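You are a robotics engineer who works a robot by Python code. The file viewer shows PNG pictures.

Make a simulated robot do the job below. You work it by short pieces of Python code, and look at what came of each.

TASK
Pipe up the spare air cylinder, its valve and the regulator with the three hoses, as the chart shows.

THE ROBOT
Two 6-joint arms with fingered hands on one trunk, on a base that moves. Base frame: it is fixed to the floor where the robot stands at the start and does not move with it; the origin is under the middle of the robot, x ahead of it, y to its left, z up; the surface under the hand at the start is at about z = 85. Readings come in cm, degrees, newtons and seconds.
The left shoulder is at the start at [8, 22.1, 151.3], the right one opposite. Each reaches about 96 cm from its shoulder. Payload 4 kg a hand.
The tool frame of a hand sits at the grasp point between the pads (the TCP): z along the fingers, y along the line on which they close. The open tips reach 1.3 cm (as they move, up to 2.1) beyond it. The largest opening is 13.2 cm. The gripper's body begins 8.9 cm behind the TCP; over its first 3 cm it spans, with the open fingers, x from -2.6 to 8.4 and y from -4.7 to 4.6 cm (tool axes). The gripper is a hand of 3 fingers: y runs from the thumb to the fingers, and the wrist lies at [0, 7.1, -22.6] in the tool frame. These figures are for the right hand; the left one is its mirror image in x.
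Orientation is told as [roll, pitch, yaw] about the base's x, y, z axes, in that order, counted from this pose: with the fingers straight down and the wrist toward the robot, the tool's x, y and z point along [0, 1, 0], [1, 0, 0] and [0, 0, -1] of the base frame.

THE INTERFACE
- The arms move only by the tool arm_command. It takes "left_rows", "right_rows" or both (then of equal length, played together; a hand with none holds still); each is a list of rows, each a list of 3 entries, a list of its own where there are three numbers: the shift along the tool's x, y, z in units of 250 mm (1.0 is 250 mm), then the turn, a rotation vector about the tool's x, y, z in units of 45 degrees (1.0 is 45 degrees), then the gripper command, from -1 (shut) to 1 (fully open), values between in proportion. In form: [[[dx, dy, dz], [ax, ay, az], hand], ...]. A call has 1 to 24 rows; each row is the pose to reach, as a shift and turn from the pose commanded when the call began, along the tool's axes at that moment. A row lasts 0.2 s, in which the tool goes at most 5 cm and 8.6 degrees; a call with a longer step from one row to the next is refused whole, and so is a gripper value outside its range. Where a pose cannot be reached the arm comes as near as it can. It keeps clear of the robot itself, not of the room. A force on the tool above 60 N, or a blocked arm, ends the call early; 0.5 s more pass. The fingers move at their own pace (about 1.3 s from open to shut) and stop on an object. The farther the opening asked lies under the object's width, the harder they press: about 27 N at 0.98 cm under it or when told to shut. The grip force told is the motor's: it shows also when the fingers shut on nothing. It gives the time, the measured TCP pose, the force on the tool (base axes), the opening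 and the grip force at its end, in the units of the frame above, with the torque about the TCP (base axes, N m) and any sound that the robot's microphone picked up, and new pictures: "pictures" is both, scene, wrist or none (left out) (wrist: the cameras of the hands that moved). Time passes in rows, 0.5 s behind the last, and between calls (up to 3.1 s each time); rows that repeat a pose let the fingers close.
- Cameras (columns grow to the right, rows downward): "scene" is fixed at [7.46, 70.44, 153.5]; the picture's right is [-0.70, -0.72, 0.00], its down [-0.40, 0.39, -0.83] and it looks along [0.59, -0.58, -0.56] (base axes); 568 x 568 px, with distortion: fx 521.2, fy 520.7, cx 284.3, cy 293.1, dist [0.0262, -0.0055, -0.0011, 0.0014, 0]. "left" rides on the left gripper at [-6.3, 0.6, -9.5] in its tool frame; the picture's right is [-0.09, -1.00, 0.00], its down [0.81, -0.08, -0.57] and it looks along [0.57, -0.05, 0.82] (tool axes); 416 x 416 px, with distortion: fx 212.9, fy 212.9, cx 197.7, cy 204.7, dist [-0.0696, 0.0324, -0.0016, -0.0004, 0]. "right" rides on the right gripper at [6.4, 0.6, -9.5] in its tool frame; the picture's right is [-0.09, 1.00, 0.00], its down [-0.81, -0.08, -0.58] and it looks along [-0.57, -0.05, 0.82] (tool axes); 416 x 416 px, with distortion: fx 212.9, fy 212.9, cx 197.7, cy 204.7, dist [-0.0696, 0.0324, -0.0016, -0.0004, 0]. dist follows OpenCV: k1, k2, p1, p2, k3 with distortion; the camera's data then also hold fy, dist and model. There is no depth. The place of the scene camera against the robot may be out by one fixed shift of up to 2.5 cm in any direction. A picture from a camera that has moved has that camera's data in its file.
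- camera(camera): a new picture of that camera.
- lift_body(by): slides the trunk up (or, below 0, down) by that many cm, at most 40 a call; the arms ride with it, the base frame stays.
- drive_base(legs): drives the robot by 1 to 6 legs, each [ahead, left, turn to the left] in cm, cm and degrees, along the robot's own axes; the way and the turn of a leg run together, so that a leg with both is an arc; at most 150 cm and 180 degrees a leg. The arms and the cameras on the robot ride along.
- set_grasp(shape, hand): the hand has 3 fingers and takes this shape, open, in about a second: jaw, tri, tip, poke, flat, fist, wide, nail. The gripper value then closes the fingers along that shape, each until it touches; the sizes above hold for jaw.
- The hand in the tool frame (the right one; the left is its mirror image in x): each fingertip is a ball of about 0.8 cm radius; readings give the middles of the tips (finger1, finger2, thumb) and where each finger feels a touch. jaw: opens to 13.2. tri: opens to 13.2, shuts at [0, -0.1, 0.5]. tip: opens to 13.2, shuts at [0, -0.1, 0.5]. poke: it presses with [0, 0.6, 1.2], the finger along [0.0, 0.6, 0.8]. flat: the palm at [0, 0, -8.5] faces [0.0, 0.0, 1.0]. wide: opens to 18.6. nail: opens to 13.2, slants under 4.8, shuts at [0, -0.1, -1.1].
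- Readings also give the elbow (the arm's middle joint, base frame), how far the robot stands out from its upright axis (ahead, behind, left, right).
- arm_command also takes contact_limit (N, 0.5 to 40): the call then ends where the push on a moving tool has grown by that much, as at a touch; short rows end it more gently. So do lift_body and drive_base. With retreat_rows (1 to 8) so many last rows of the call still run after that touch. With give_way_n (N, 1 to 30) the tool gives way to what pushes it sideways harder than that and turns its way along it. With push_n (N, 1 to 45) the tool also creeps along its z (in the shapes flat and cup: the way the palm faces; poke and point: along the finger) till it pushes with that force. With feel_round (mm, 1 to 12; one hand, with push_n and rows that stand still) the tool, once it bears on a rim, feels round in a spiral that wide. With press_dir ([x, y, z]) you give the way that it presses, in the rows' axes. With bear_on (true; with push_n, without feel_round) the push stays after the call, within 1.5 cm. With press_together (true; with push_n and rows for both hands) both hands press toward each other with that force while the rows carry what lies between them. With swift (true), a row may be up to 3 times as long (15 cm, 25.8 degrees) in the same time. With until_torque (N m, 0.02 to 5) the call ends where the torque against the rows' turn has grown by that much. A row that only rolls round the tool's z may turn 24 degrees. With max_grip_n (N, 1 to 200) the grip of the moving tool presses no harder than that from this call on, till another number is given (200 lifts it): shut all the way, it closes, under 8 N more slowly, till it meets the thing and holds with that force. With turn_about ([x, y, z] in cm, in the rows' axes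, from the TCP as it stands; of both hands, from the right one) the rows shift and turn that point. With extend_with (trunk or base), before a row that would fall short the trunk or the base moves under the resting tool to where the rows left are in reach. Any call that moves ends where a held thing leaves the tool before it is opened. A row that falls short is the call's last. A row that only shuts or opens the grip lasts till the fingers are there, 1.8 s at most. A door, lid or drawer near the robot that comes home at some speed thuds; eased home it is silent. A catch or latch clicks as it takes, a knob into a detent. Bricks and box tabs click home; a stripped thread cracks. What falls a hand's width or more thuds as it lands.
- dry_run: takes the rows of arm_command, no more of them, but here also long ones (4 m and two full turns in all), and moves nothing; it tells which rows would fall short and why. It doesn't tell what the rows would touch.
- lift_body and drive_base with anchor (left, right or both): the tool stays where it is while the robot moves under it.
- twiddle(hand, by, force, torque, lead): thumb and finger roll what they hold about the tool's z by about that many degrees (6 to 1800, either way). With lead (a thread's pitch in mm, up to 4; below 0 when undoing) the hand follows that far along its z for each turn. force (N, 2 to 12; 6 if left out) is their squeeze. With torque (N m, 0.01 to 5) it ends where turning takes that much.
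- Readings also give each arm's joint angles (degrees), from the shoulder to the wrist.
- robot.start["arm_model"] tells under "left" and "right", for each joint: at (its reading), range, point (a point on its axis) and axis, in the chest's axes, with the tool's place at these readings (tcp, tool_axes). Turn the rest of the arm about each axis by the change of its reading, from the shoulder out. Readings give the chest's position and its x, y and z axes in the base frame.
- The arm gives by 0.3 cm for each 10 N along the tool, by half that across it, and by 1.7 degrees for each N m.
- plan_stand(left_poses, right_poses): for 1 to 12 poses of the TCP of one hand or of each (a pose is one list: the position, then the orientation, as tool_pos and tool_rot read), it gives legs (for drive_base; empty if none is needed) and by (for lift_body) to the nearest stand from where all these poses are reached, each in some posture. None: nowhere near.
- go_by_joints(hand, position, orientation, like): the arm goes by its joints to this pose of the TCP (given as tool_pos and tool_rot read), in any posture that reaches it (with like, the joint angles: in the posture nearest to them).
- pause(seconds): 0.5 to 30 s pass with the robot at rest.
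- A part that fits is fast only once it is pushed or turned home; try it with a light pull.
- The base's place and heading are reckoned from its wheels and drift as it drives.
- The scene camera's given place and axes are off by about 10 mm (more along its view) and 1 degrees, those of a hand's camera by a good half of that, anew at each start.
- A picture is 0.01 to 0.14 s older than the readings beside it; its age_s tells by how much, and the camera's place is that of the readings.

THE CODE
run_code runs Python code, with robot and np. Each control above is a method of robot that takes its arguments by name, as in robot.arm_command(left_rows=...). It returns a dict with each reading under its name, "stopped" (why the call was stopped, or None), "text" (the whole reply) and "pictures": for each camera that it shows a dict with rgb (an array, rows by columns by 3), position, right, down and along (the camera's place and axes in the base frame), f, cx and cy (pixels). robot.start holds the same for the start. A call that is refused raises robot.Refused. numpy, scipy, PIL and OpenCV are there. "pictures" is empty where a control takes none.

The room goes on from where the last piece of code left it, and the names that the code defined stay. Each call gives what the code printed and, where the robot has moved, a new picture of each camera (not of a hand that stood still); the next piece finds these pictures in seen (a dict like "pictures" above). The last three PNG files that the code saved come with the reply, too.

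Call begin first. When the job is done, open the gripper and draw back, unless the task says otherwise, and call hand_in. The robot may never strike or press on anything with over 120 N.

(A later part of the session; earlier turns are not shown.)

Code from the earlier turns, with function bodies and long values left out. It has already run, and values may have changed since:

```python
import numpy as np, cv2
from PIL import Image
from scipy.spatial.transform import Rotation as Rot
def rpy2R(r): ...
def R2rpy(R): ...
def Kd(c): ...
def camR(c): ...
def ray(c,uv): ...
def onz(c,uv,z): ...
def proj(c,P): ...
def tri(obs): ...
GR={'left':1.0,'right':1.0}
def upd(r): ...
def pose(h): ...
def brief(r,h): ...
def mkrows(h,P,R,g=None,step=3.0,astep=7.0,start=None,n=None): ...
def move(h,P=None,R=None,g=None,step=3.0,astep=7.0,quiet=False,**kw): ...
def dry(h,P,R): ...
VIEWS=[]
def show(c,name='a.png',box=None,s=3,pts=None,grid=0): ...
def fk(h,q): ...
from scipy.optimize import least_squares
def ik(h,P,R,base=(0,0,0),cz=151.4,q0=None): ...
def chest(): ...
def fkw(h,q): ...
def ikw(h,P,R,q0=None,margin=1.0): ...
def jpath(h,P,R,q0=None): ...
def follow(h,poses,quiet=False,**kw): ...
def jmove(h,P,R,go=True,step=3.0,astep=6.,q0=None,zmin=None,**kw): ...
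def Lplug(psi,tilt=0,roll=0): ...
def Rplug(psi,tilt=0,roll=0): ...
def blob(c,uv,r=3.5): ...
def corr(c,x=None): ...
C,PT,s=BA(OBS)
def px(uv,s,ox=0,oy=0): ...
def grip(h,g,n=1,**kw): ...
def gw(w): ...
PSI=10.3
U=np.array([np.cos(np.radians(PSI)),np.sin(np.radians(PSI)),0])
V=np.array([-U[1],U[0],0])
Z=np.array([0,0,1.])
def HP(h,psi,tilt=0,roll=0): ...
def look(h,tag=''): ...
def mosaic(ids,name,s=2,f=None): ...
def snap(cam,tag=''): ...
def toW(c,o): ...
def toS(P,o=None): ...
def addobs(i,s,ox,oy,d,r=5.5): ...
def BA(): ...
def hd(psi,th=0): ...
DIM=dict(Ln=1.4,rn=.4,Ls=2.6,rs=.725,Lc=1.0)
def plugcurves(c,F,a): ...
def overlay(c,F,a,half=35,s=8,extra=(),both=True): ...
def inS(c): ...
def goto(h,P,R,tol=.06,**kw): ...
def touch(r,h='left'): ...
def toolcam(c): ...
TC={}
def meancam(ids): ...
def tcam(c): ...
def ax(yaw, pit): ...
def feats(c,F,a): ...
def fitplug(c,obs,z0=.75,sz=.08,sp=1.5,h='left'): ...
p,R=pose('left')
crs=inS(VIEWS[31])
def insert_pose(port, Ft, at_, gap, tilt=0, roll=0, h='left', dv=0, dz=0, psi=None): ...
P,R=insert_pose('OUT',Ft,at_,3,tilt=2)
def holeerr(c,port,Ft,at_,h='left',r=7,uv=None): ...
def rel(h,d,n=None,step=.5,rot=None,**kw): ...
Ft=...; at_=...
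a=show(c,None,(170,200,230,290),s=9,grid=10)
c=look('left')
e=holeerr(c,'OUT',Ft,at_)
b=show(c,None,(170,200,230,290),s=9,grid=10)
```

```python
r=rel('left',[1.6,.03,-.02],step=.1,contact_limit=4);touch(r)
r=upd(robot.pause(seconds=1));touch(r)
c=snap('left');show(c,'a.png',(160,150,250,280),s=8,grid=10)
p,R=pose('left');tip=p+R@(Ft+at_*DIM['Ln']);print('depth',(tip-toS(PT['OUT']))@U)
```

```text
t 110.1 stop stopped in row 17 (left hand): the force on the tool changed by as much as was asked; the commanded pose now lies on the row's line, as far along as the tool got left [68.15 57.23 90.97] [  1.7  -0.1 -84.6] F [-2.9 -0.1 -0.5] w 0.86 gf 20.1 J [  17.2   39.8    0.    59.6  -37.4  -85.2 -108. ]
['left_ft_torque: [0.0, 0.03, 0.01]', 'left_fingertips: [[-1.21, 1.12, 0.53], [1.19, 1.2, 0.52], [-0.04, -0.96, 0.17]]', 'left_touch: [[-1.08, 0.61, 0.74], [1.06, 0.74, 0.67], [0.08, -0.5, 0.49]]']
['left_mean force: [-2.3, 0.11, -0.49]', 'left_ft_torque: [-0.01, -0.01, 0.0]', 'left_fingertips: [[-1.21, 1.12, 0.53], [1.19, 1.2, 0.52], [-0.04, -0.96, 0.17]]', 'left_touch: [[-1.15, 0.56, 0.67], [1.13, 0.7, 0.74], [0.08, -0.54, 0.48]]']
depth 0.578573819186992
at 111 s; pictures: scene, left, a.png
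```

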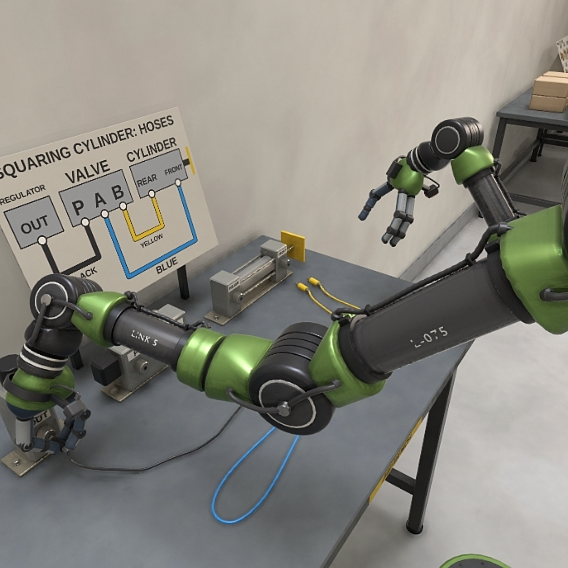

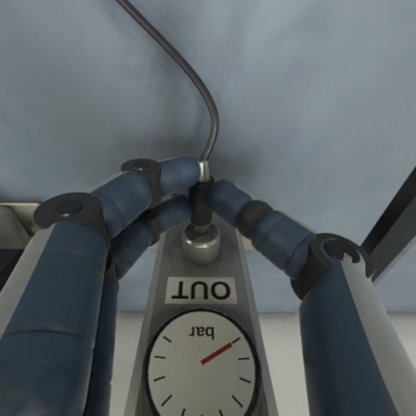

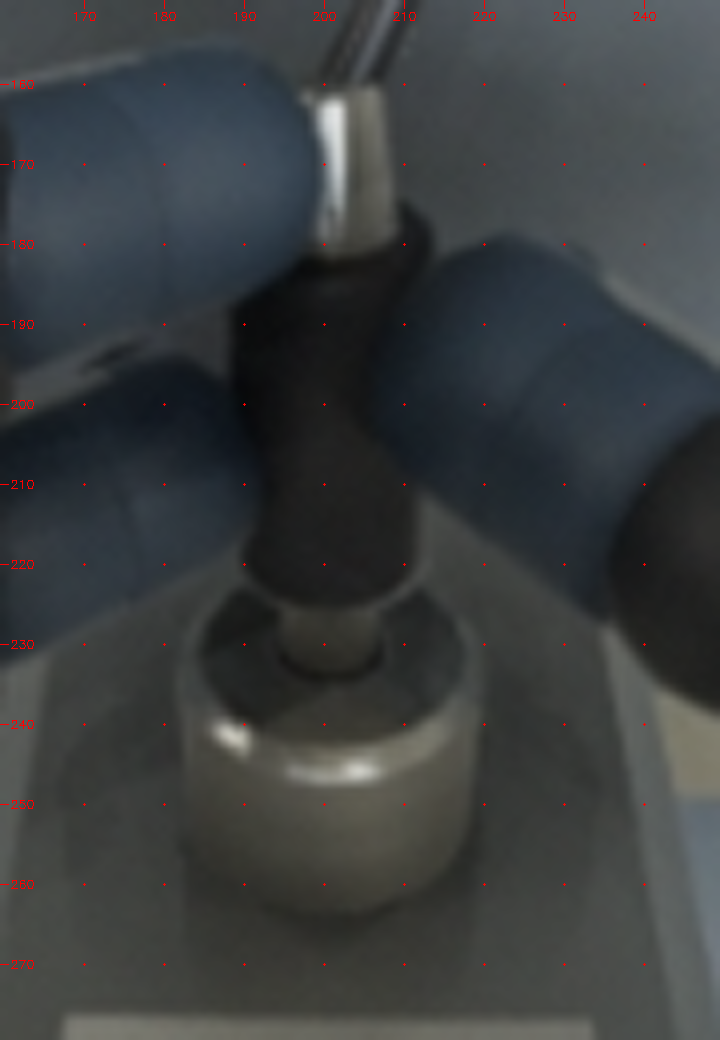

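```python
def depth(port,h='left'):
    p,R=pose(h);tip=p+R@(Ft+at_*DIM['Ln']);d=tip-toS(PT[port]);print('depth',round(d@U,2),'V',round(d@V,2),'Z',round(d[2],2))
r=rel('left',[1.15,0,0],step=.07,contact_limit=15);touch(r);print(r['text'][-300:])
r=upd(robot.pause(seconds=1));touch(r);depth('OUT')
c=snap('left');show(c,'a.png',(160,150,250,280),s=8,grid=10)
```

```text
t 115.3 stop stopped in row 17 (left hand): the force on the tool changed by as much as was asked; the commanded pose now lies on the row's line, as far along as the tool got left [68.48 57.22 91.04] [  0.8  -0.2 -84.6] F [-7.3 -1.1  3. ] w 0.87 gf 19.8 J [  17.1   41.6    0.    56.4  -37.6  -84.8 -107.6]
['left_ft_torque: [0.0, 0.04, -0.02]', 'left_fingertips: [[-1.21, 1.12, 0.53], [1.22, 1.29, 0.6], [-0.04, -0.96, 0.17]]', 'left_touch: [[-0.97, 0.61, 0.74], [1.13, 0.62, 0.66], [0.08, -0.37, 0.52]]']
9.0, 53.1, 36.3]
chest position: [5.23, 4.19, 138.34]
chest axes: [[0.996, 0.0896, -0.0019], [-0.0896, 0.996, 0.0], [0.0019, 0.0002, 1.0]]
stopped in row 17 (left hand): the force on the tool changed by as much as was asked; the commanded pose now lies on the row's line, as far along as the tool got
['left_mean force: [-5.93, -0.59, 1.3]', 'left_ft_torque: [-0.02, 0.03, 0.01]', 'left_fingertips: [[-1.21, 1.12, 0.53], [1.22, 1.29, 0.6], [-0.04, -0.96, 0.17]]', 'left_touch: [[-1.03, 0.63, 0.62], [1.1, 0.72, 0.65], [0.07, -0.37, 0.44]]']
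depth 0.88 V -0.16 Z -0.03
at 116 s; pictures: scene, left, a.png
```

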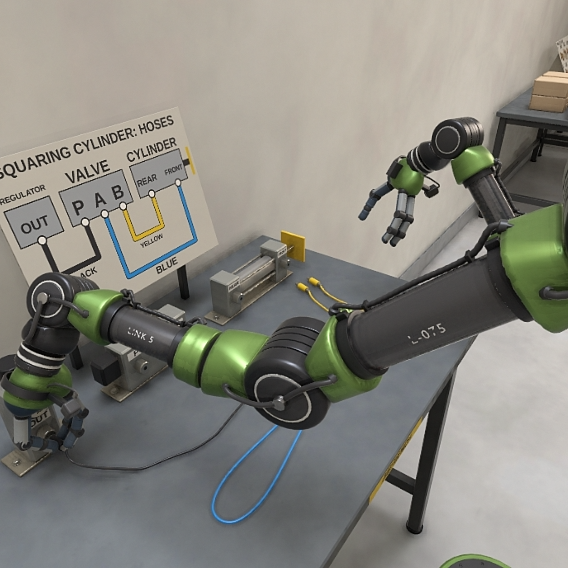

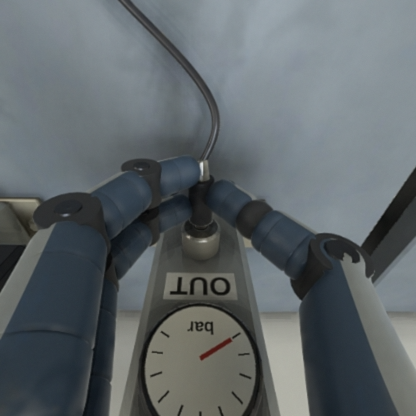

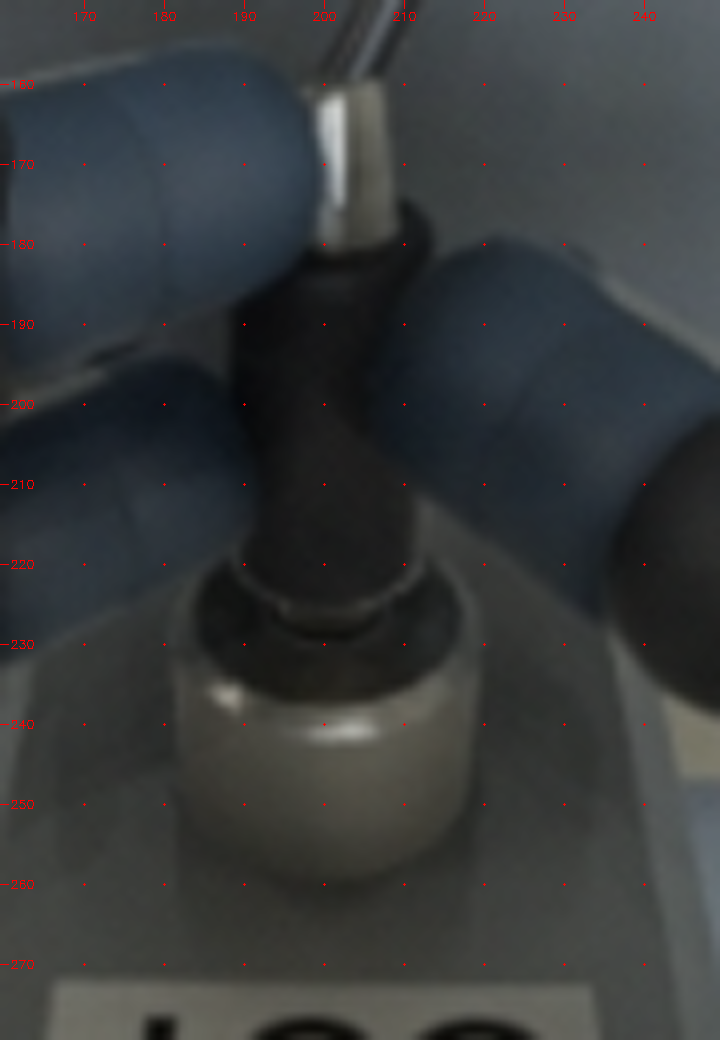

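```python
r=rel('left',[1.2,0,.05],step=.07,contact_limit=20);touch(r);print(r['text'][-200:])
r=upd(robot.pause(seconds=1));touch(r);depth('OUT')
c=snap('left');show(c,'a.png',(160,150,250,280),s=8,grid=10)
```

```text
t 120.1 stop None left [69.08 57.43 91.23] [  0.9  -0.2 -84.7] F [-20.2  -3.9   3.1] w 0.89 gf 19.8 J [  17.    43.4    0.    53.1  -37.7  -83.7 -106.6]
['left_ft_torque: [-0.05, 0.15, -0.06]', 'left_fingertips: [[-1.21, 1.12, 0.53], [1.22, 1.29, 0.6], [-0.04, -0.96, 0.17]]', 'left_touch: [[-0.84, 0.61, 0.69], [1.16, 0.82, 0.67], [0.14, -0.42, 0.48]]', 'heard: snap']
, heading: [5.61, 4.03, 5.2]
stands out: [73.1, 29.0, 53.2, 36.3]
chest position: [5.1, 3.92, 138.36]
chest axes: [[0.9959, 0.09, 0.0002], [-0.09, 0.9959, 0.0002], [-0.0002, -0.0002, 1.0]]
heard: snap
['left_mean force: [-19.64, -4.91, 3.59]', 'left_ft_torque: [-0.05, 0.17, -0.09]', 'left_fingertips: [[-1.21, 1.12, 0.53], [1.22, 1.29, 0.6], [-0.04, -0.96, 0.17]]', 'left_touch: [[-0.96, 0.67, 0.67], [1.06, 0.79, 0.7], [0.14, -0.4, 0.55]]']
depth 1.53 V -0.06 Z 0.12
at 121 s; pictures: scene, left, a.png
```

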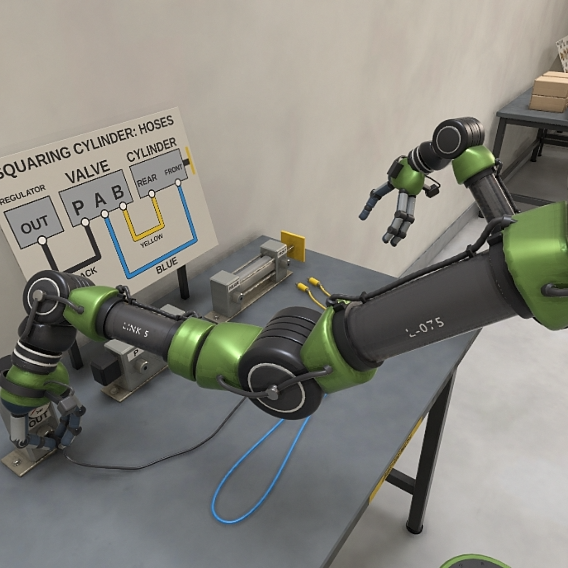

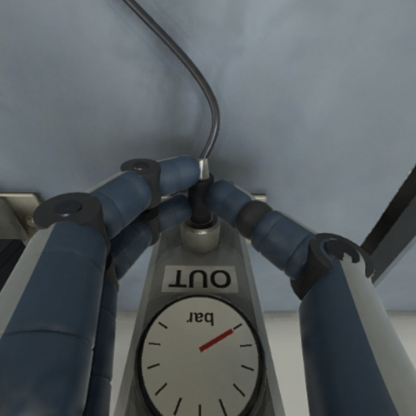

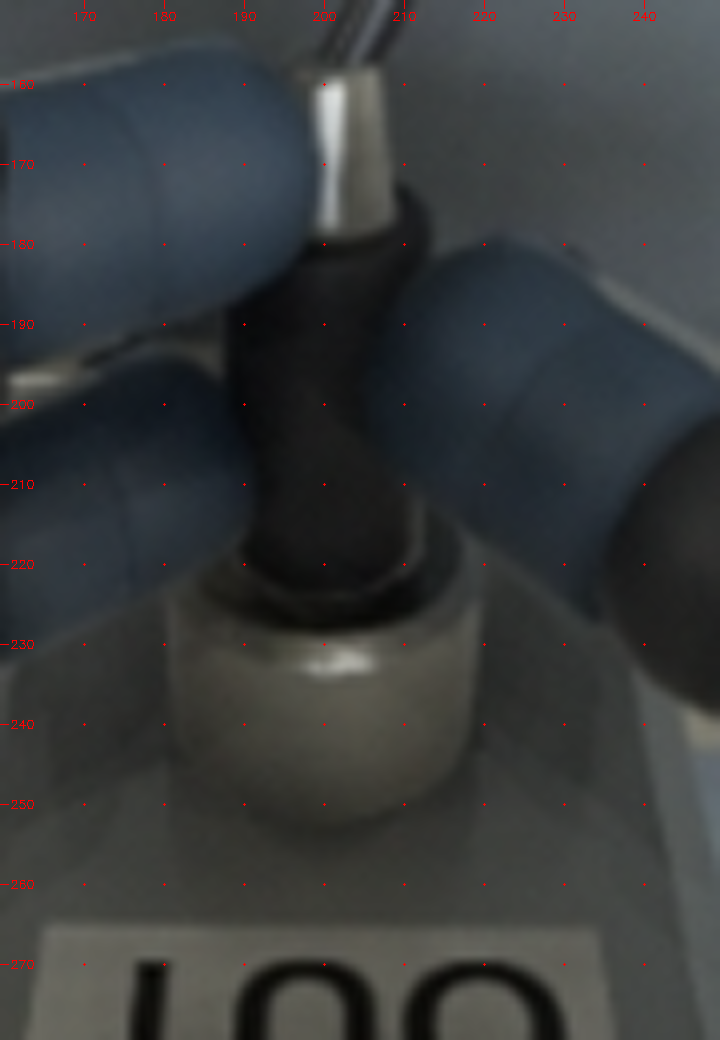

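```python
r=rel('left',[-.45,0,0],step=.15);r=upd(robot.pause(seconds=.6));touch(r);depth('OUT')
r=rel('left',[-.35,0,0],step=.05,contact_limit=9);r=upd(robot.pause(seconds=.6));touch(r);depth('OUT')
c=snap('left');show(c,'a.png',(160,150,250,280),s=8,grid=10)
```

```text
t 122.1 stop None left [69.05 57.41 91.26] [  1.2  -0.3 -84.8] F [-12.7  -2.5   2.7] w 0.89 gf 20.1 J [  17.    42.7    0.    54.4  -37.6  -84.  -106.8]
['left_mean force: [-11.22, -2.09, 2.41]', 'left_ft_torque: [-0.05, 0.1, -0.03]', 'left_fingertips: [[-1.21, 1.12, 0.53], [1.22, 1.29, 0.6], [-0.04, -0.96, 0.17]]', 'left_touch: [[-1.01, 0.63, 0.71], [1.06, 0.76, 0.68], [0.14, -0.37, 0.51]]']
depth 1.49 V -0.08 Z 0.15
t 124.5 stop None left [68.99 57.3  91.21] [  1.5  -0.2 -84.7] F [-5.3 -2.   1.9] w 0.89 gf 20.1 J [  17.    42.1    0.    55.6  -37.6  -84.2 -106.9]
['left_mean force: [-4.99, -1.58, 2.21]', 'left_ft_torque: [-0.01, 0.08, 0.01]', 'left_fingertips: [[-1.19, 1.06, 0.41], [1.22, 1.29, 0.6], [-0.04, -0.96, 0.17]]', 'left_touch: [[-1.0, 0.56, 0.71], [1.11, 0.73, 0.66], [0.13, -0.34, 0.45]]']
depth 1.42 V -0.17 Z 0.12
at 125 s; pictures: scene, a.png
```

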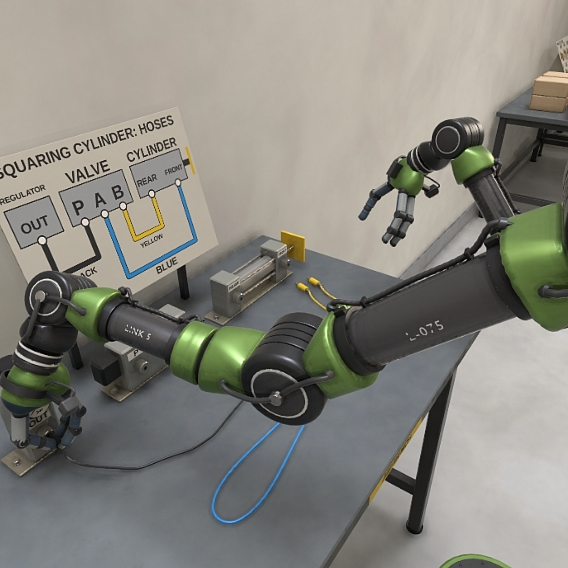

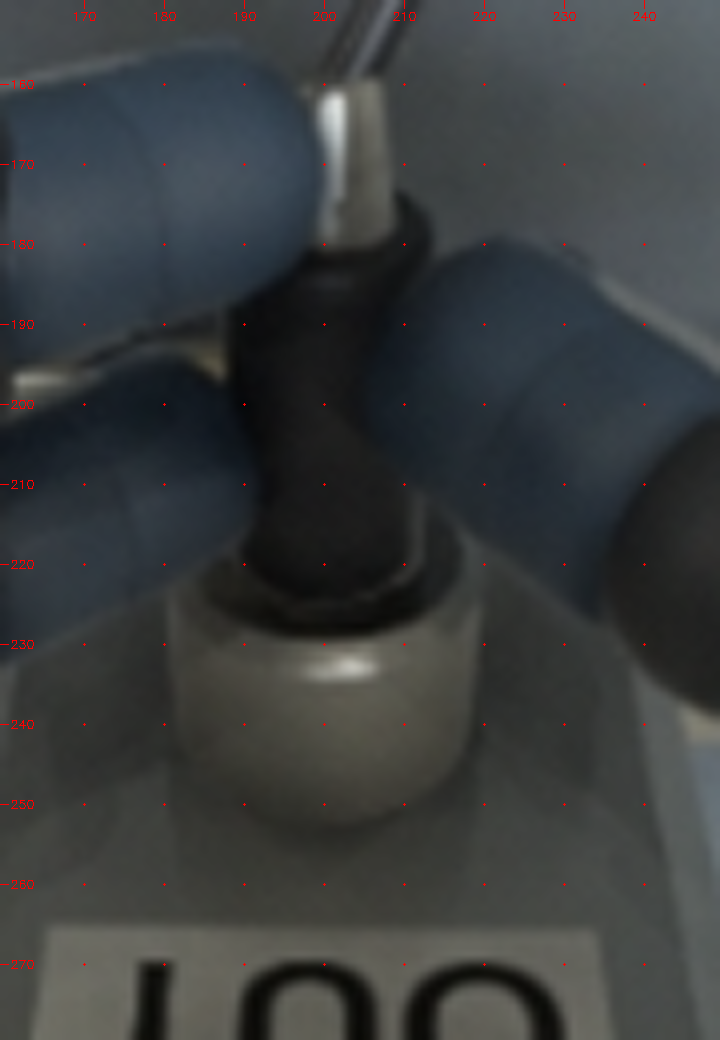

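```python
r=rel('left',[-.55,0,0.05],step=.07,contact_limit=12);r=upd(robot.pause(seconds=.8));touch(r);depth('OUT')
c=snap('left');a=show(c,None,(160,150,250,280),s=6,grid=10)
Fm=np.array(r['left_mean force'])@U
if Fm>2:
    rel('left',[Fm/19,0,0],step=.1)
    r=grip('left',gw(3.0),n=3,max_grip_n=20);brief(r,'left')
    rel('left',[-1,0,3],step=1)
    rel('left',[-4,0,2],step=1.5)
    c=look('left');b=show(c,None,(160,150,250,280),s=6,grid=10);a=np.hstack([a,b])
Image.fromarray(a).save('a.png')
```

```text
t 126.9 stop None left [68.9  57.39 91.21] [  1.9  -0.2 -84.7] F [ 7.6  1.7 -0.2] w 0.89 gf 19.9 J [  17.1   41.1    0.    57.8  -37.4  -84.6 -107.3]
['left_mean force: [8.13, 2.01, -0.2]', 'left_ft_torque: [0.01, -0.01, 0.02]', 'left_fingertips: [[-1.22, 0.96, 0.36], [1.22, 1.29, 0.6], [-0.04, -0.96, 0.17]]', 'left_touch: [[-1.13, 0.6, 0.74], [1.07, 0.64, 0.77], [0.16, -0.41, 0.44]]']
depth 1.34 V -0.07 Z 0.15
t 128.9 stop None left [68.92 57.41 91.2 ] [  1.7  -0.2 -84.7] F [ 1.4 -0.6  0.5] w 0.89 gf 19.8 J [  17.1   41.6    0.    56.7  -37.5  -84.4 -107.1]
t 130.2 stop None left [68.99 57.37 91.24] [  1.7  -0.2 -84.7] F [ 0.8 -0.1 -0.9] w 3.06 gf 0.0 J [  17.    41.6    0.    56.6  -37.5  -84.4 -107.1]
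t 131.5 stop None left [68.03 57.17 94.15] [  1.9  -0.2 -84.7] F [-0.8  0.4  0.6] w 3.06 gf 0.0 J [  17.2   40.1    0.    64.3  -37.2  -89.1 -110.9]
t 132.5 stop None left [63.85 56.44 96.22] [  1.9  -0.2 -84.7] F [-0.5  1.1 -0.7] w 3.06 gf 0.2 J [  18.1   34.1    0.    78.3  -37.1  -95.  -116.4]
at 133 s; pictures: scene, left, a.png
```

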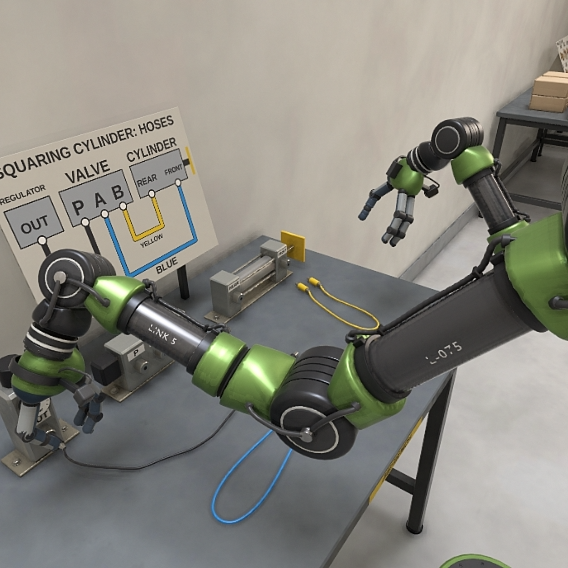

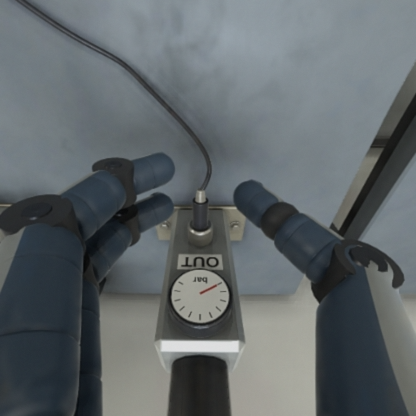

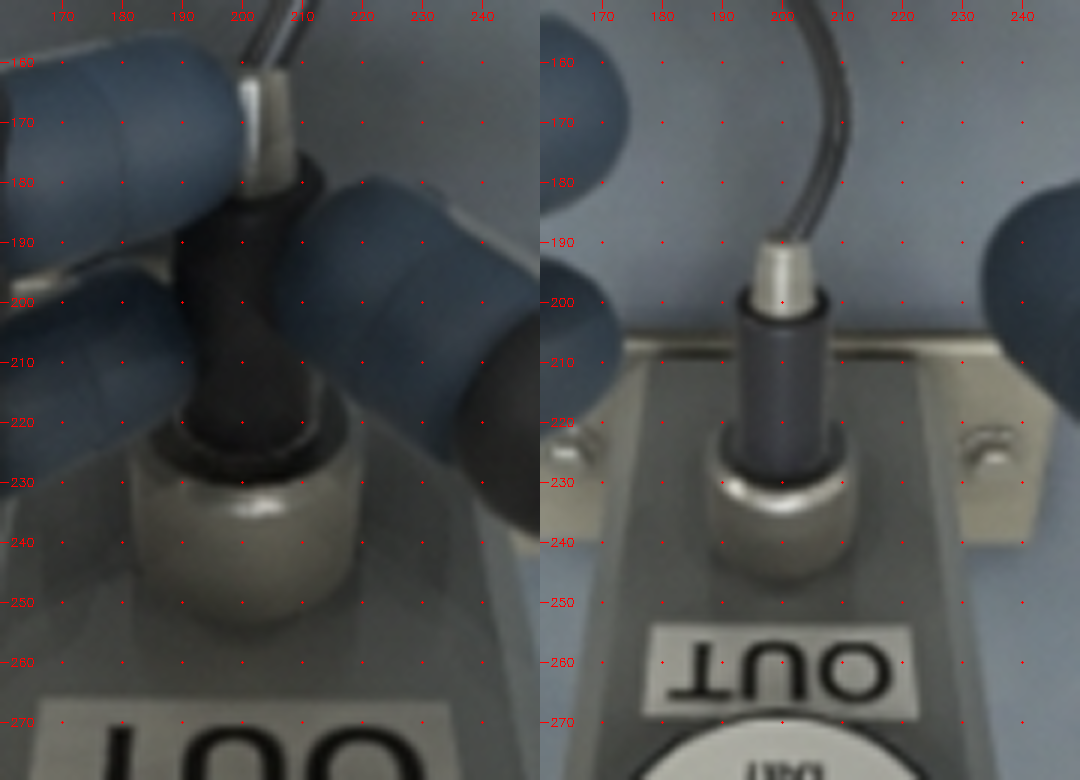

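```python
grip('left',gw(5.0))
jmove('left',[60,38,98],Lplug(-35,5),zmin=94)
jmove('left',[60,16,94],Lplug(-75,0),zmin=92)
c=look('left');show(c,'a.png',s=3,grid=20);print(c['id'])
```

```text
t 135.8 stop None left [60.16 38.   97.87] [   4.7    0.  -125.1] F [0.7 0.6 0.3] w 4.99 gf 0.1 J [   3.4   16.     0.   110.4  -24.9  -93.2 -140.8]
t 138.0 stop None left [60.1  16.01 94.21] [  -0.1   -0.1 -165.1] F [ 0.2  0.  -0.1] w 4.99 gf 0.0 J [ -21.9   13.4    0.   107.1  -19.8  -85.3 -153.1]
42
at 138 s; pictures: scene, left, a.png
```

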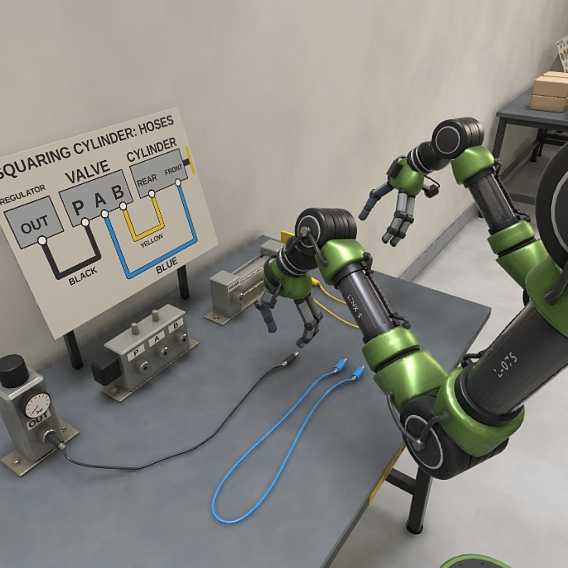

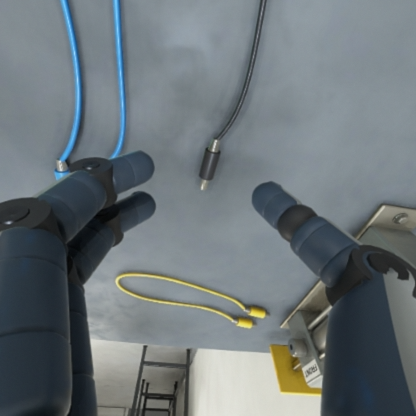

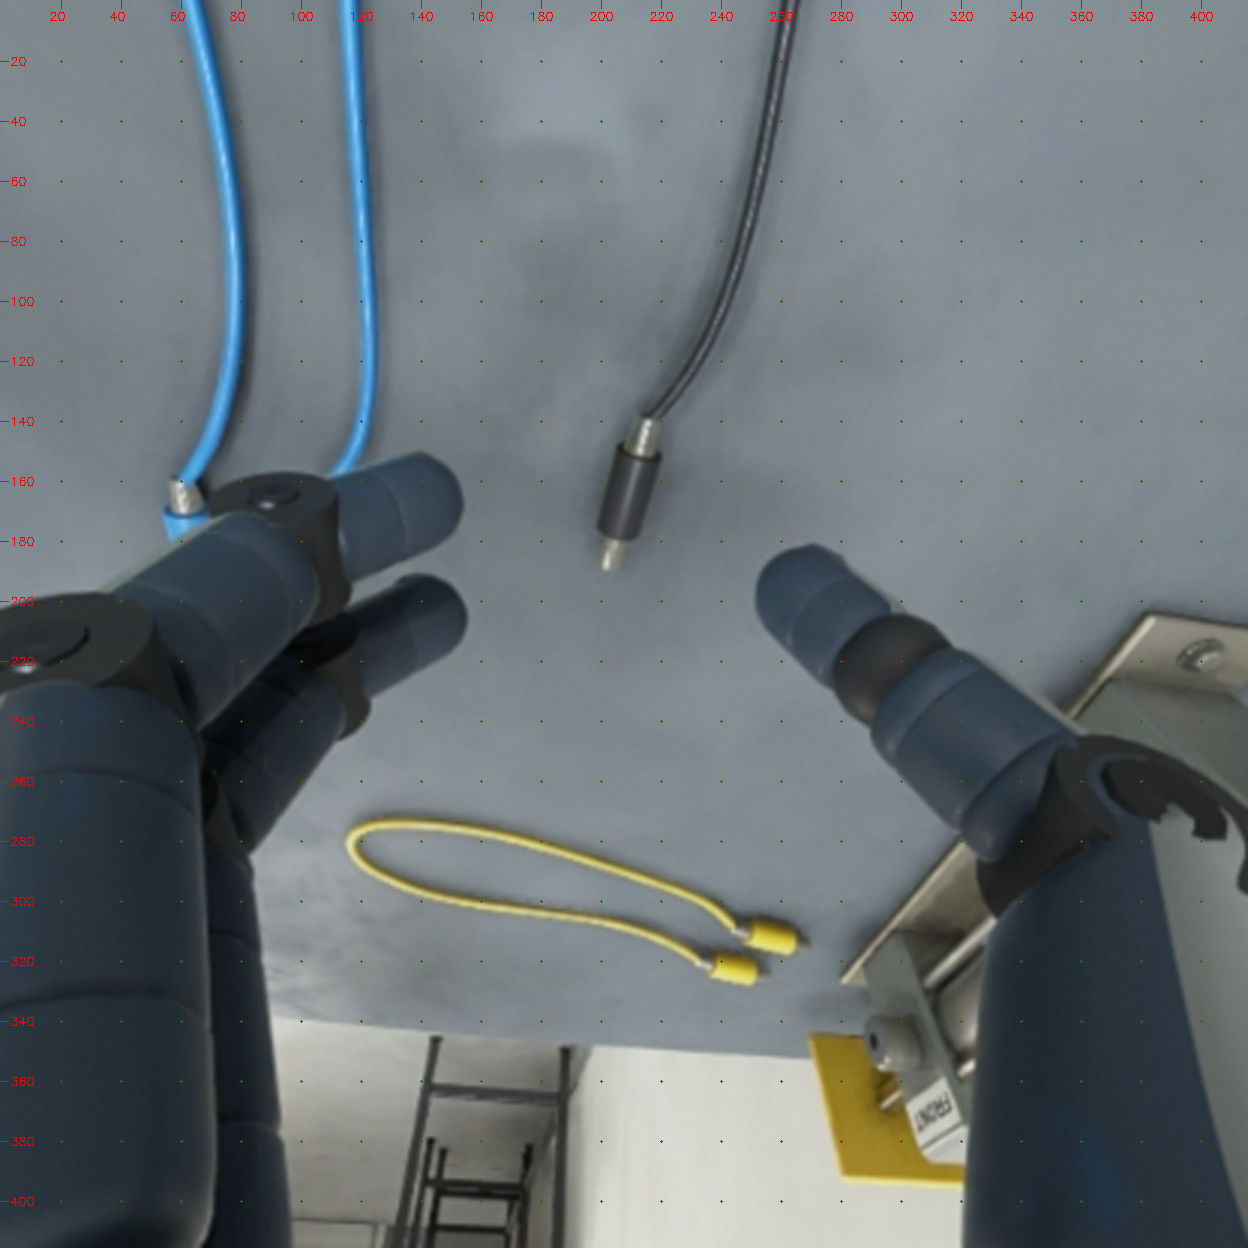

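```python
ZP=85.68
def wcam(c):
    a=corr(c);t=TC[c['cam']];p,R=c['tp'],c['tR'];d=dict(a)
    d['position']=(np.array(a['position'])+p+R@t['position'])/2
    for k in('right','down','along'): d[k]=(np.array(a[k])+R@t[k])/2
    d['done']=1;return d
def lying(c,tip,end):
    w=wcam(c);t=onz(w,tip,ZP+.1);e=onz(w,end,ZP);a=t-e;L=np.linalg.norm(a[:2]);psi=np.degrees(np.arctan2(a[1],a[0]))
    F=(t+e)/2+hd(psi)*1.1;F[2]=ZP;print('plug',F,'psi',round(psi,1),'len',round(L,2));return F,psi
def hover(h,F,psi,z=88.0,s=1.9,w=2.6):
    G=F-hd(psi)*s;G[2]=z;grip(h,gw(w));r=goto(h,G,HP(h,psi),tol=.12,step=2,astep=5)
    c=look(h);Image.fromarray(overlay(wcam(c),F,hd(psi),half=55,s=7)).save('a.png');return c
Fk,pk=lying(c,px((608,568),3),px((649,419),3))
c=hover('left',Fk,pk)
```

```text
plug [61.68 13.01 85.68] psi -82.5 len 4.85
t 142.2 stop None left [61.42 14.82 88.  ] [   0.    -0.1 -172.5] F [ 0.  -0.4 -0.3] w 2.63 gf 0.1 J [ -21.7   12.     0.    98.1  -16.   -73.2 -156.4]
at 143 s; pictures: scene, left, a.png
```

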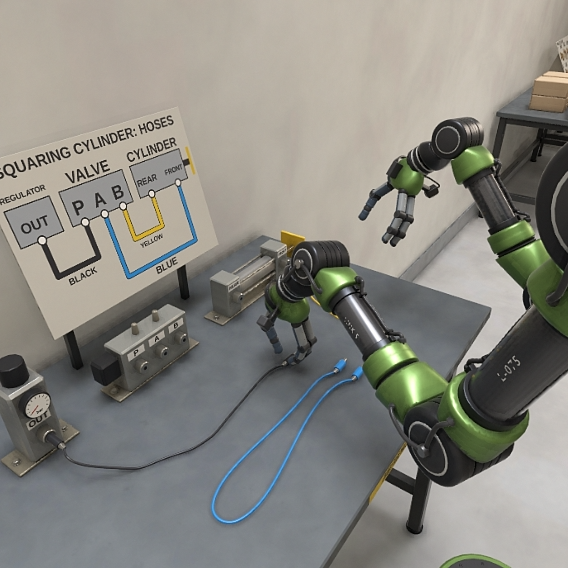

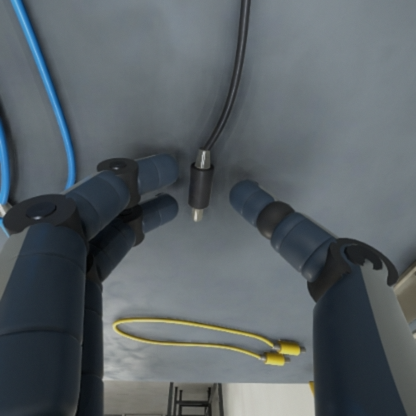

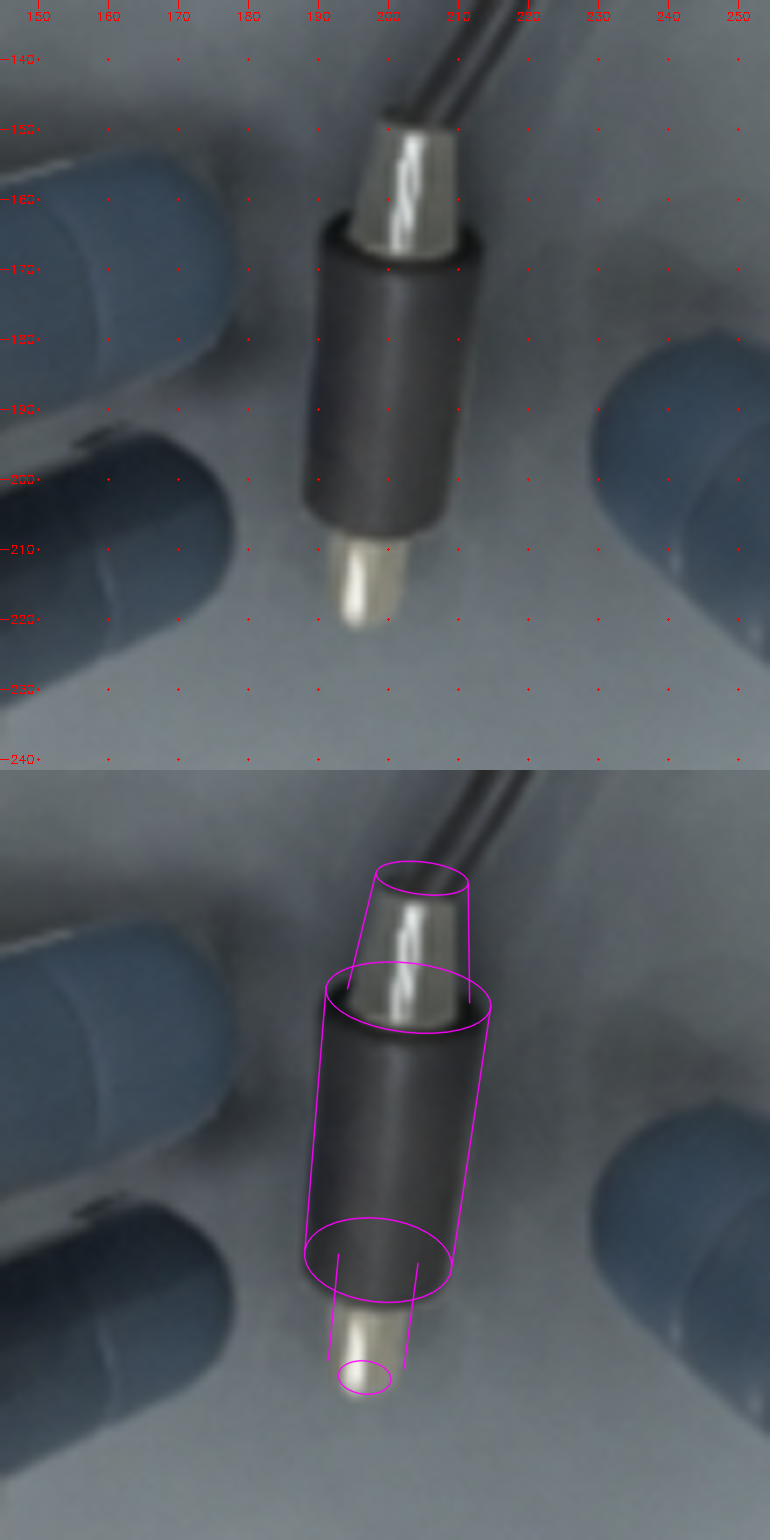

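```python
def take(h,dx=0,dy=0,w=2.2):
    # dx: along the plug, dy: to the plug's left
    p,R=pose(h);a=R[:,0]*(1 if h=='left' else -1);l=np.cross(Z,a)
    P=p+a*dx+l*dy;P[2]=87.0;GR[h]=gw(w)
    move(h,P,R,step=.5,quiet=True)
    p,R=pose(h);r=move(h,p-[0,0,.9],R,step=.15,contact_limit=3)
    r=upd(robot.arm_command(**{h+'_rows':[[[0,0,0],[0,0,0],GR[h]]]*4},push_n=2.5));touch(r,h)
    GR[h]=-1
    r=upd(robot.arm_command(**{h+'_rows':[[[0,0,0],[0,0,0],-1]]*7},push_n=2,max_grip_n=8));brief(r,h);touch(r,h)
    r=upd(robot.arm_command(**{h+'_rows':[[[0,0,0],[0,0,0],-1]]*4},max_grip_n=20));brief(r,h);touch(r,h)
    z0=pose(h)[0][2];c0=snap(h)
    p,R=pose(h);r=move(h,p+[0,0,3],R,step=.8,quiet=True);r=move(h,p+[0,0,6.5],R,step=1.5);touch(r,h)
    c=look(h);Image.fromarray(np.hstack([show(x,None,(160,150,250,260),s=8,grid=10) for x in(c0,c)])).save('b.png');return c
c=take('left',.1,-.03)
```

```text
t 145.8 stop stopped in row 7 (left hand): the force on the tool changed by as much as was asked; the commanded pose now lies on the row's line, as far along as the tool got left [61.37 14.75 86.47] [   0.    -0.2 -172.4] F [-0.2 -0.5 -0.9] w 2.3 gf 0.0 J [ -21.8   11.6    0.    96.1  -16.3  -70.9 -155.6]
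['left_mean force: [-0.23, 0.33, 2.59]', 'left_ft_torque: [-0.01, 0.07, 0.02]', 'left_fingertips: [[-1.23, 1.94, 0.43], [1.25, 1.81, 0.52], [-0.01, -1.99, 0.37]]', 'left_touch: [[-1.15, 1.73, 1.43], [1.3, 1.81, 1.37], [0.18, -2.19, 1.4]]']
t 148.3 stop None left [61.33 14.74 86.45] [   0.    -0.1 -172.5] F [ 0.  -0.2  1.4] w 0.92 gf 8.1 J [ -21.8   11.5    0.    96.1  -16.3  -70.8 -155.6]
['left_mean force: [-0.14, 0.06, 2.14]', 'left_ft_torque: [0.02, 0.04, 0.02]', 'left_fingertips: [[-1.24, 1.12, 0.55], [1.22, 1.19, 0.49], [0.03, -1.27, 0.33]]', 'left_touch: [[-1.01, 0.49, 0.75], [1.05, 0.7, 0.81], [0.08, -0.77, 0.61]]']
t 149.2 stop None left [61.37 14.75 86.4 ] [   0.    -0.1 -172.4] F [-0.5 -0.1  1.9] w 0.93 gf 20.1 J [ -21.8   11.5    0.    96.1  -16.3  -70.8 -155.6]
['left_mean force: [0.04, 0.27, 1.75]', 'left_ft_torque: [-0.04, -0.02, -0.01]', 'left_fingertips: [[-1.22, 0.96, 0.45], [1.25, 1.09, 0.43], [0.04, -1.29, 0.29]]', 'left_touch: [[-1.01, 0.52, 0.53], [1.13, 0.57, 0.76], [0.01, -0.59, 0.54]]']
t 151.7 stop None left [61.17 14.67 92.9 ] [   0.    -0.1 -172.5] F [-0.5  0.5  0.1] w 0.0 gf 19.8 J [ -22.    14.     0.   103.7  -15.7  -80.5 -158.3]
['left_ft_torque: [0.02, 0.01, 0.01]', 'left_fingertips: [[-1.26, 0.15, 0.37], [1.26, 0.09, 0.39], [0.08, -0.27, 0.21]]']
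at 152 s; pictures: scene, left, b.png
```

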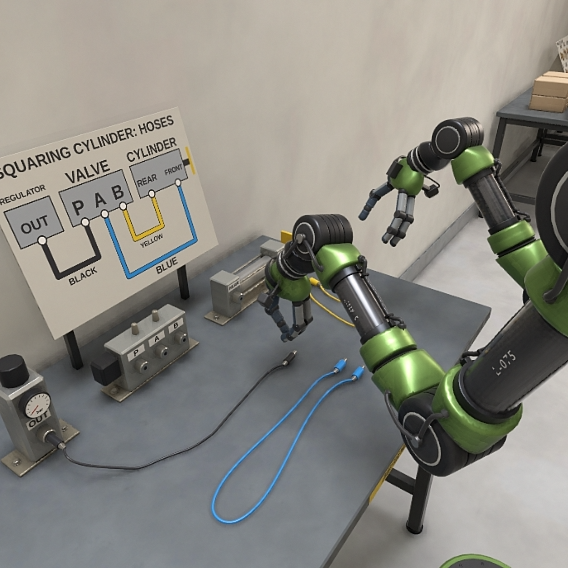

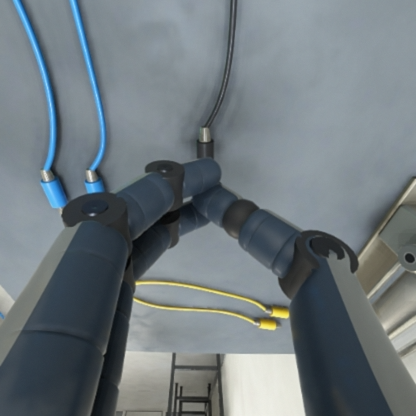

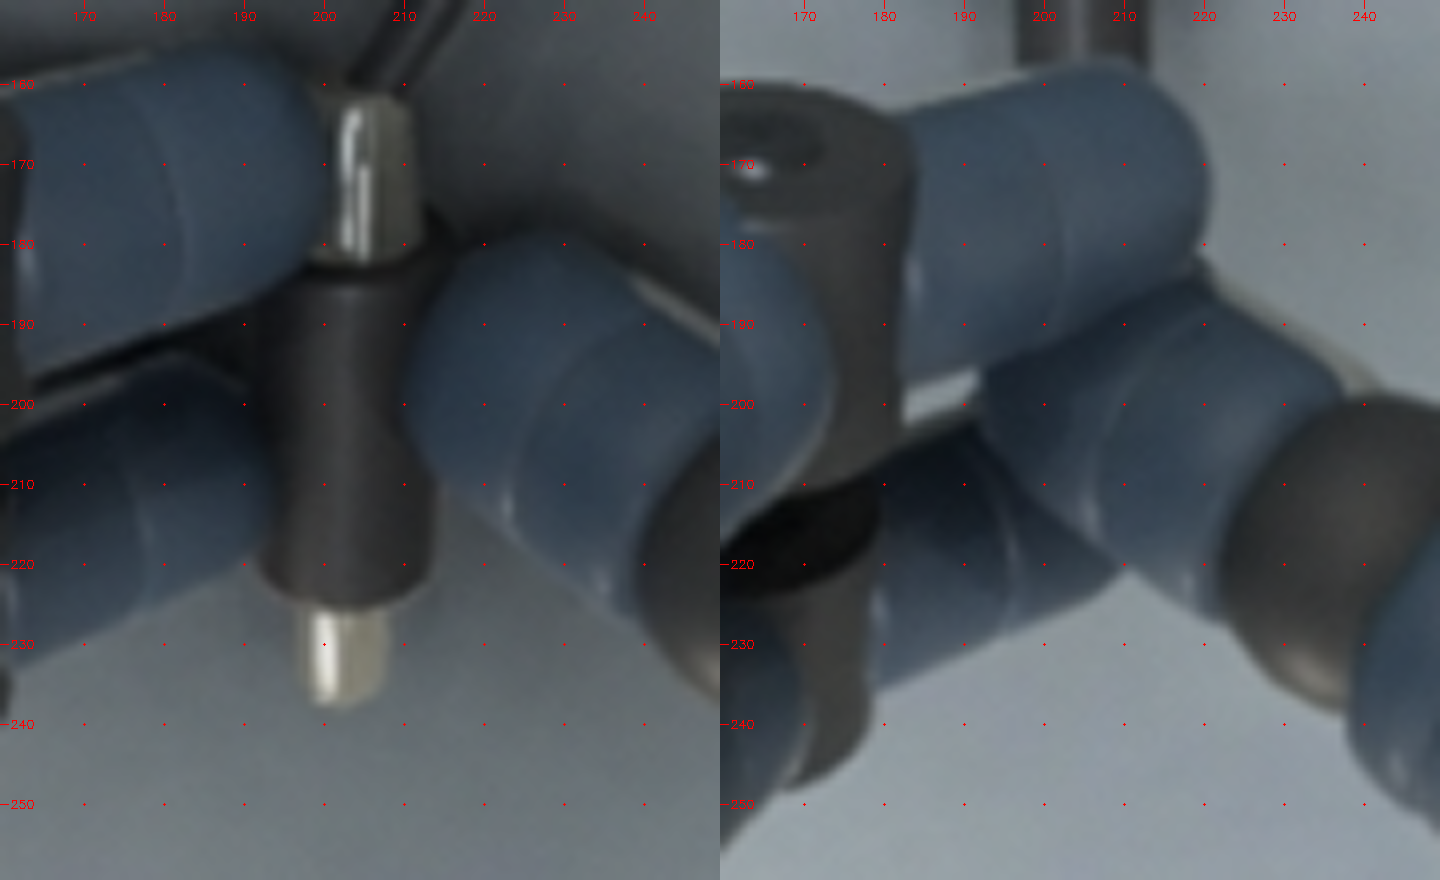

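```python
GR['left']=1
r=upd(robot.set_grasp(shape='nail',hand='left'));ims=[]
for w in(4.5,2.4,1.35):
    r=grip('left',gw(w),max_grip_n=20);print(w,r['left_gripper_width'],r['left_fingertips'],r['left_tool_pos'])
    c=snap('left');ims.append(show(c,None,(100,100,320,320),s=2.5,grid=20))
Image.fromarray(np.hstack(ims)).save('a.png')
r=grip('left',gw(4.5));c=look('left');show(c,'b.png',(160,110,250,210),s=8,grid=10)
```

```text
4.5 4.47 [[-1.21, 3.1, -1.15], [1.19, 3.02, -1.13], [-0.03, -3.24, -1.22]] [61.18, 14.68, 92.89]
2.4 2.41 [[-1.21, 1.86, -1.06], [1.15, 2.08, -1.13], [0.04, -2.08, -1.29]] [61.18, 14.68, 92.89]
1.35 1.38 [[-1.23, 1.53, -0.99], [1.18, 1.48, -0.99], [0.07, -1.53, -1.09]] [61.18, 14.68, 92.89]
at 159 s; pictures: scene, left, a.png, b.png
```

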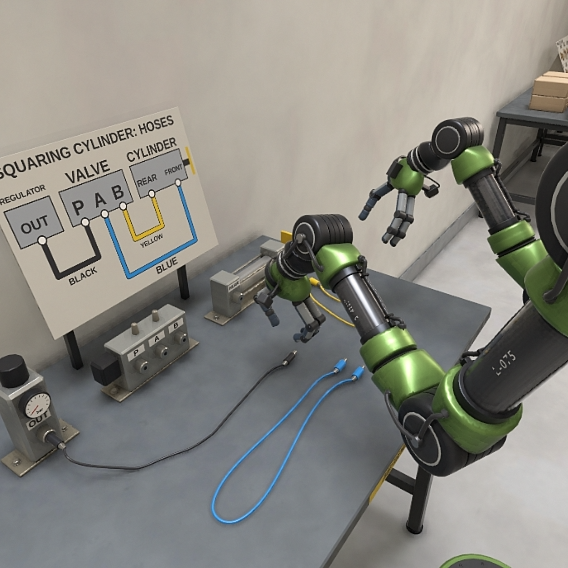

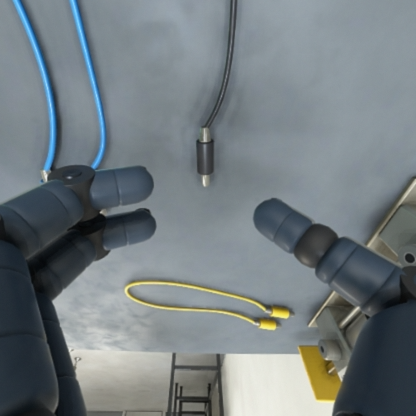

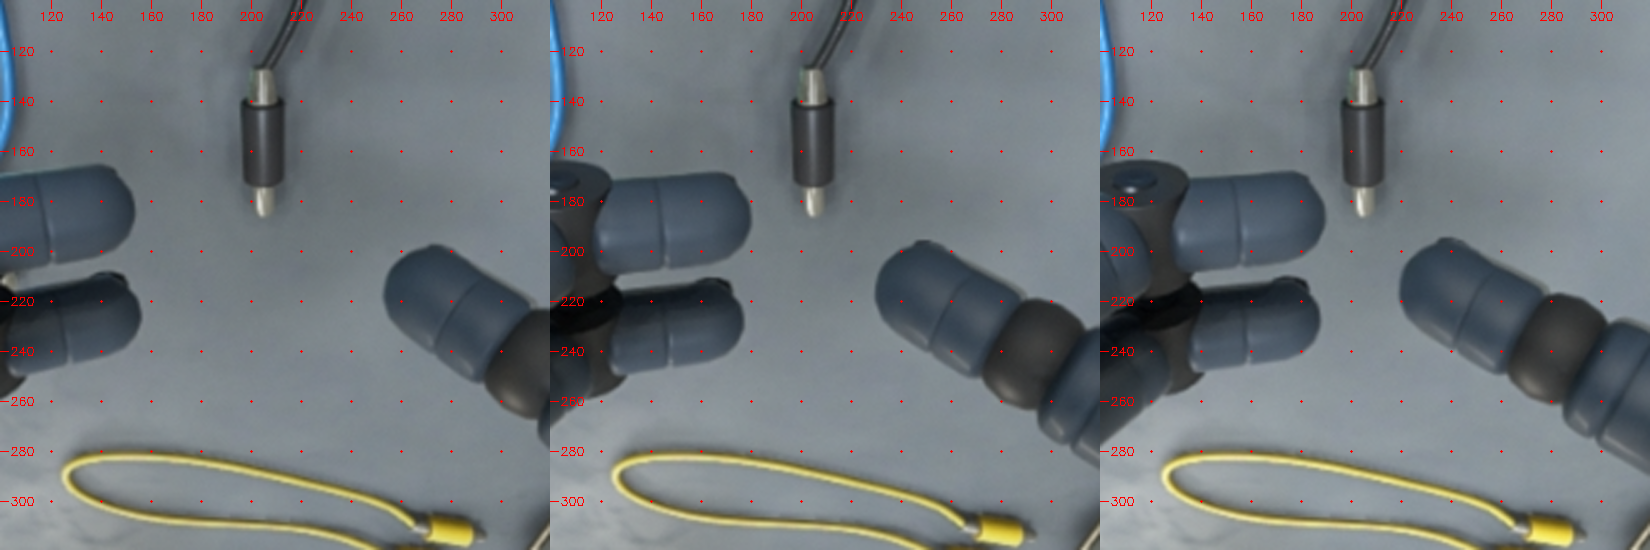

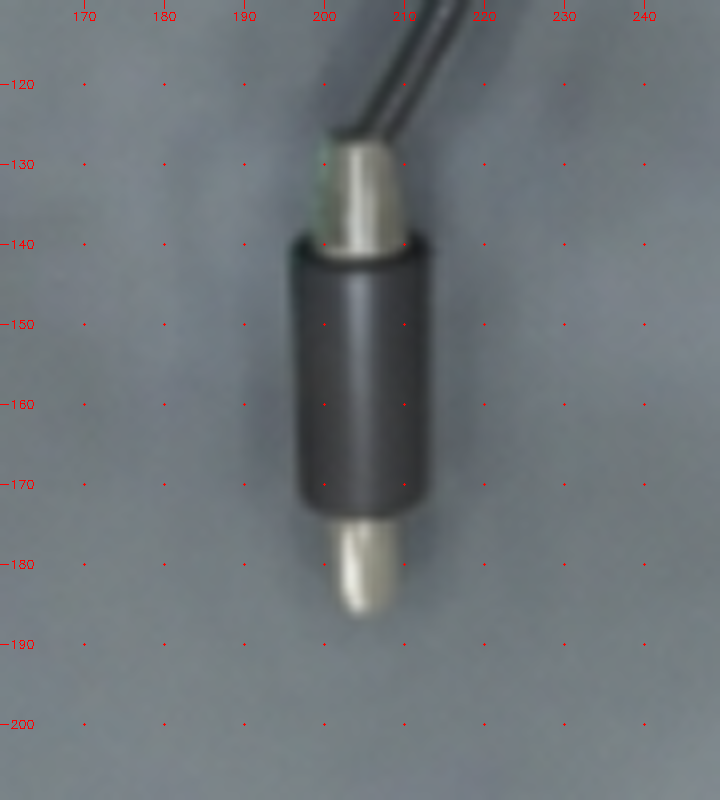

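```python
Fk,pk=lying(c,(205.2,186.2),(204.2,126.3))
def hoverN(h,F,psi,z=86.8,s=1.9,w=2.4):
    return hover(h,F,psi,z,s,w)
c=hoverN('left',Fk,pk)
```

```text
plug [62.01 12.83 85.68] psi -75.3 len 5.05
t 163.1 stop None left [61.46 14.6  86.92] [   0.2    0.1 -165.5] F [-0.7  1.8  0.6] w 2.45 gf 0.0 J [ -22.9   12.2    0.    95.8  -20.9  -73.5 -147.9]
at 164 s; pictures: scene, left, a.png
```

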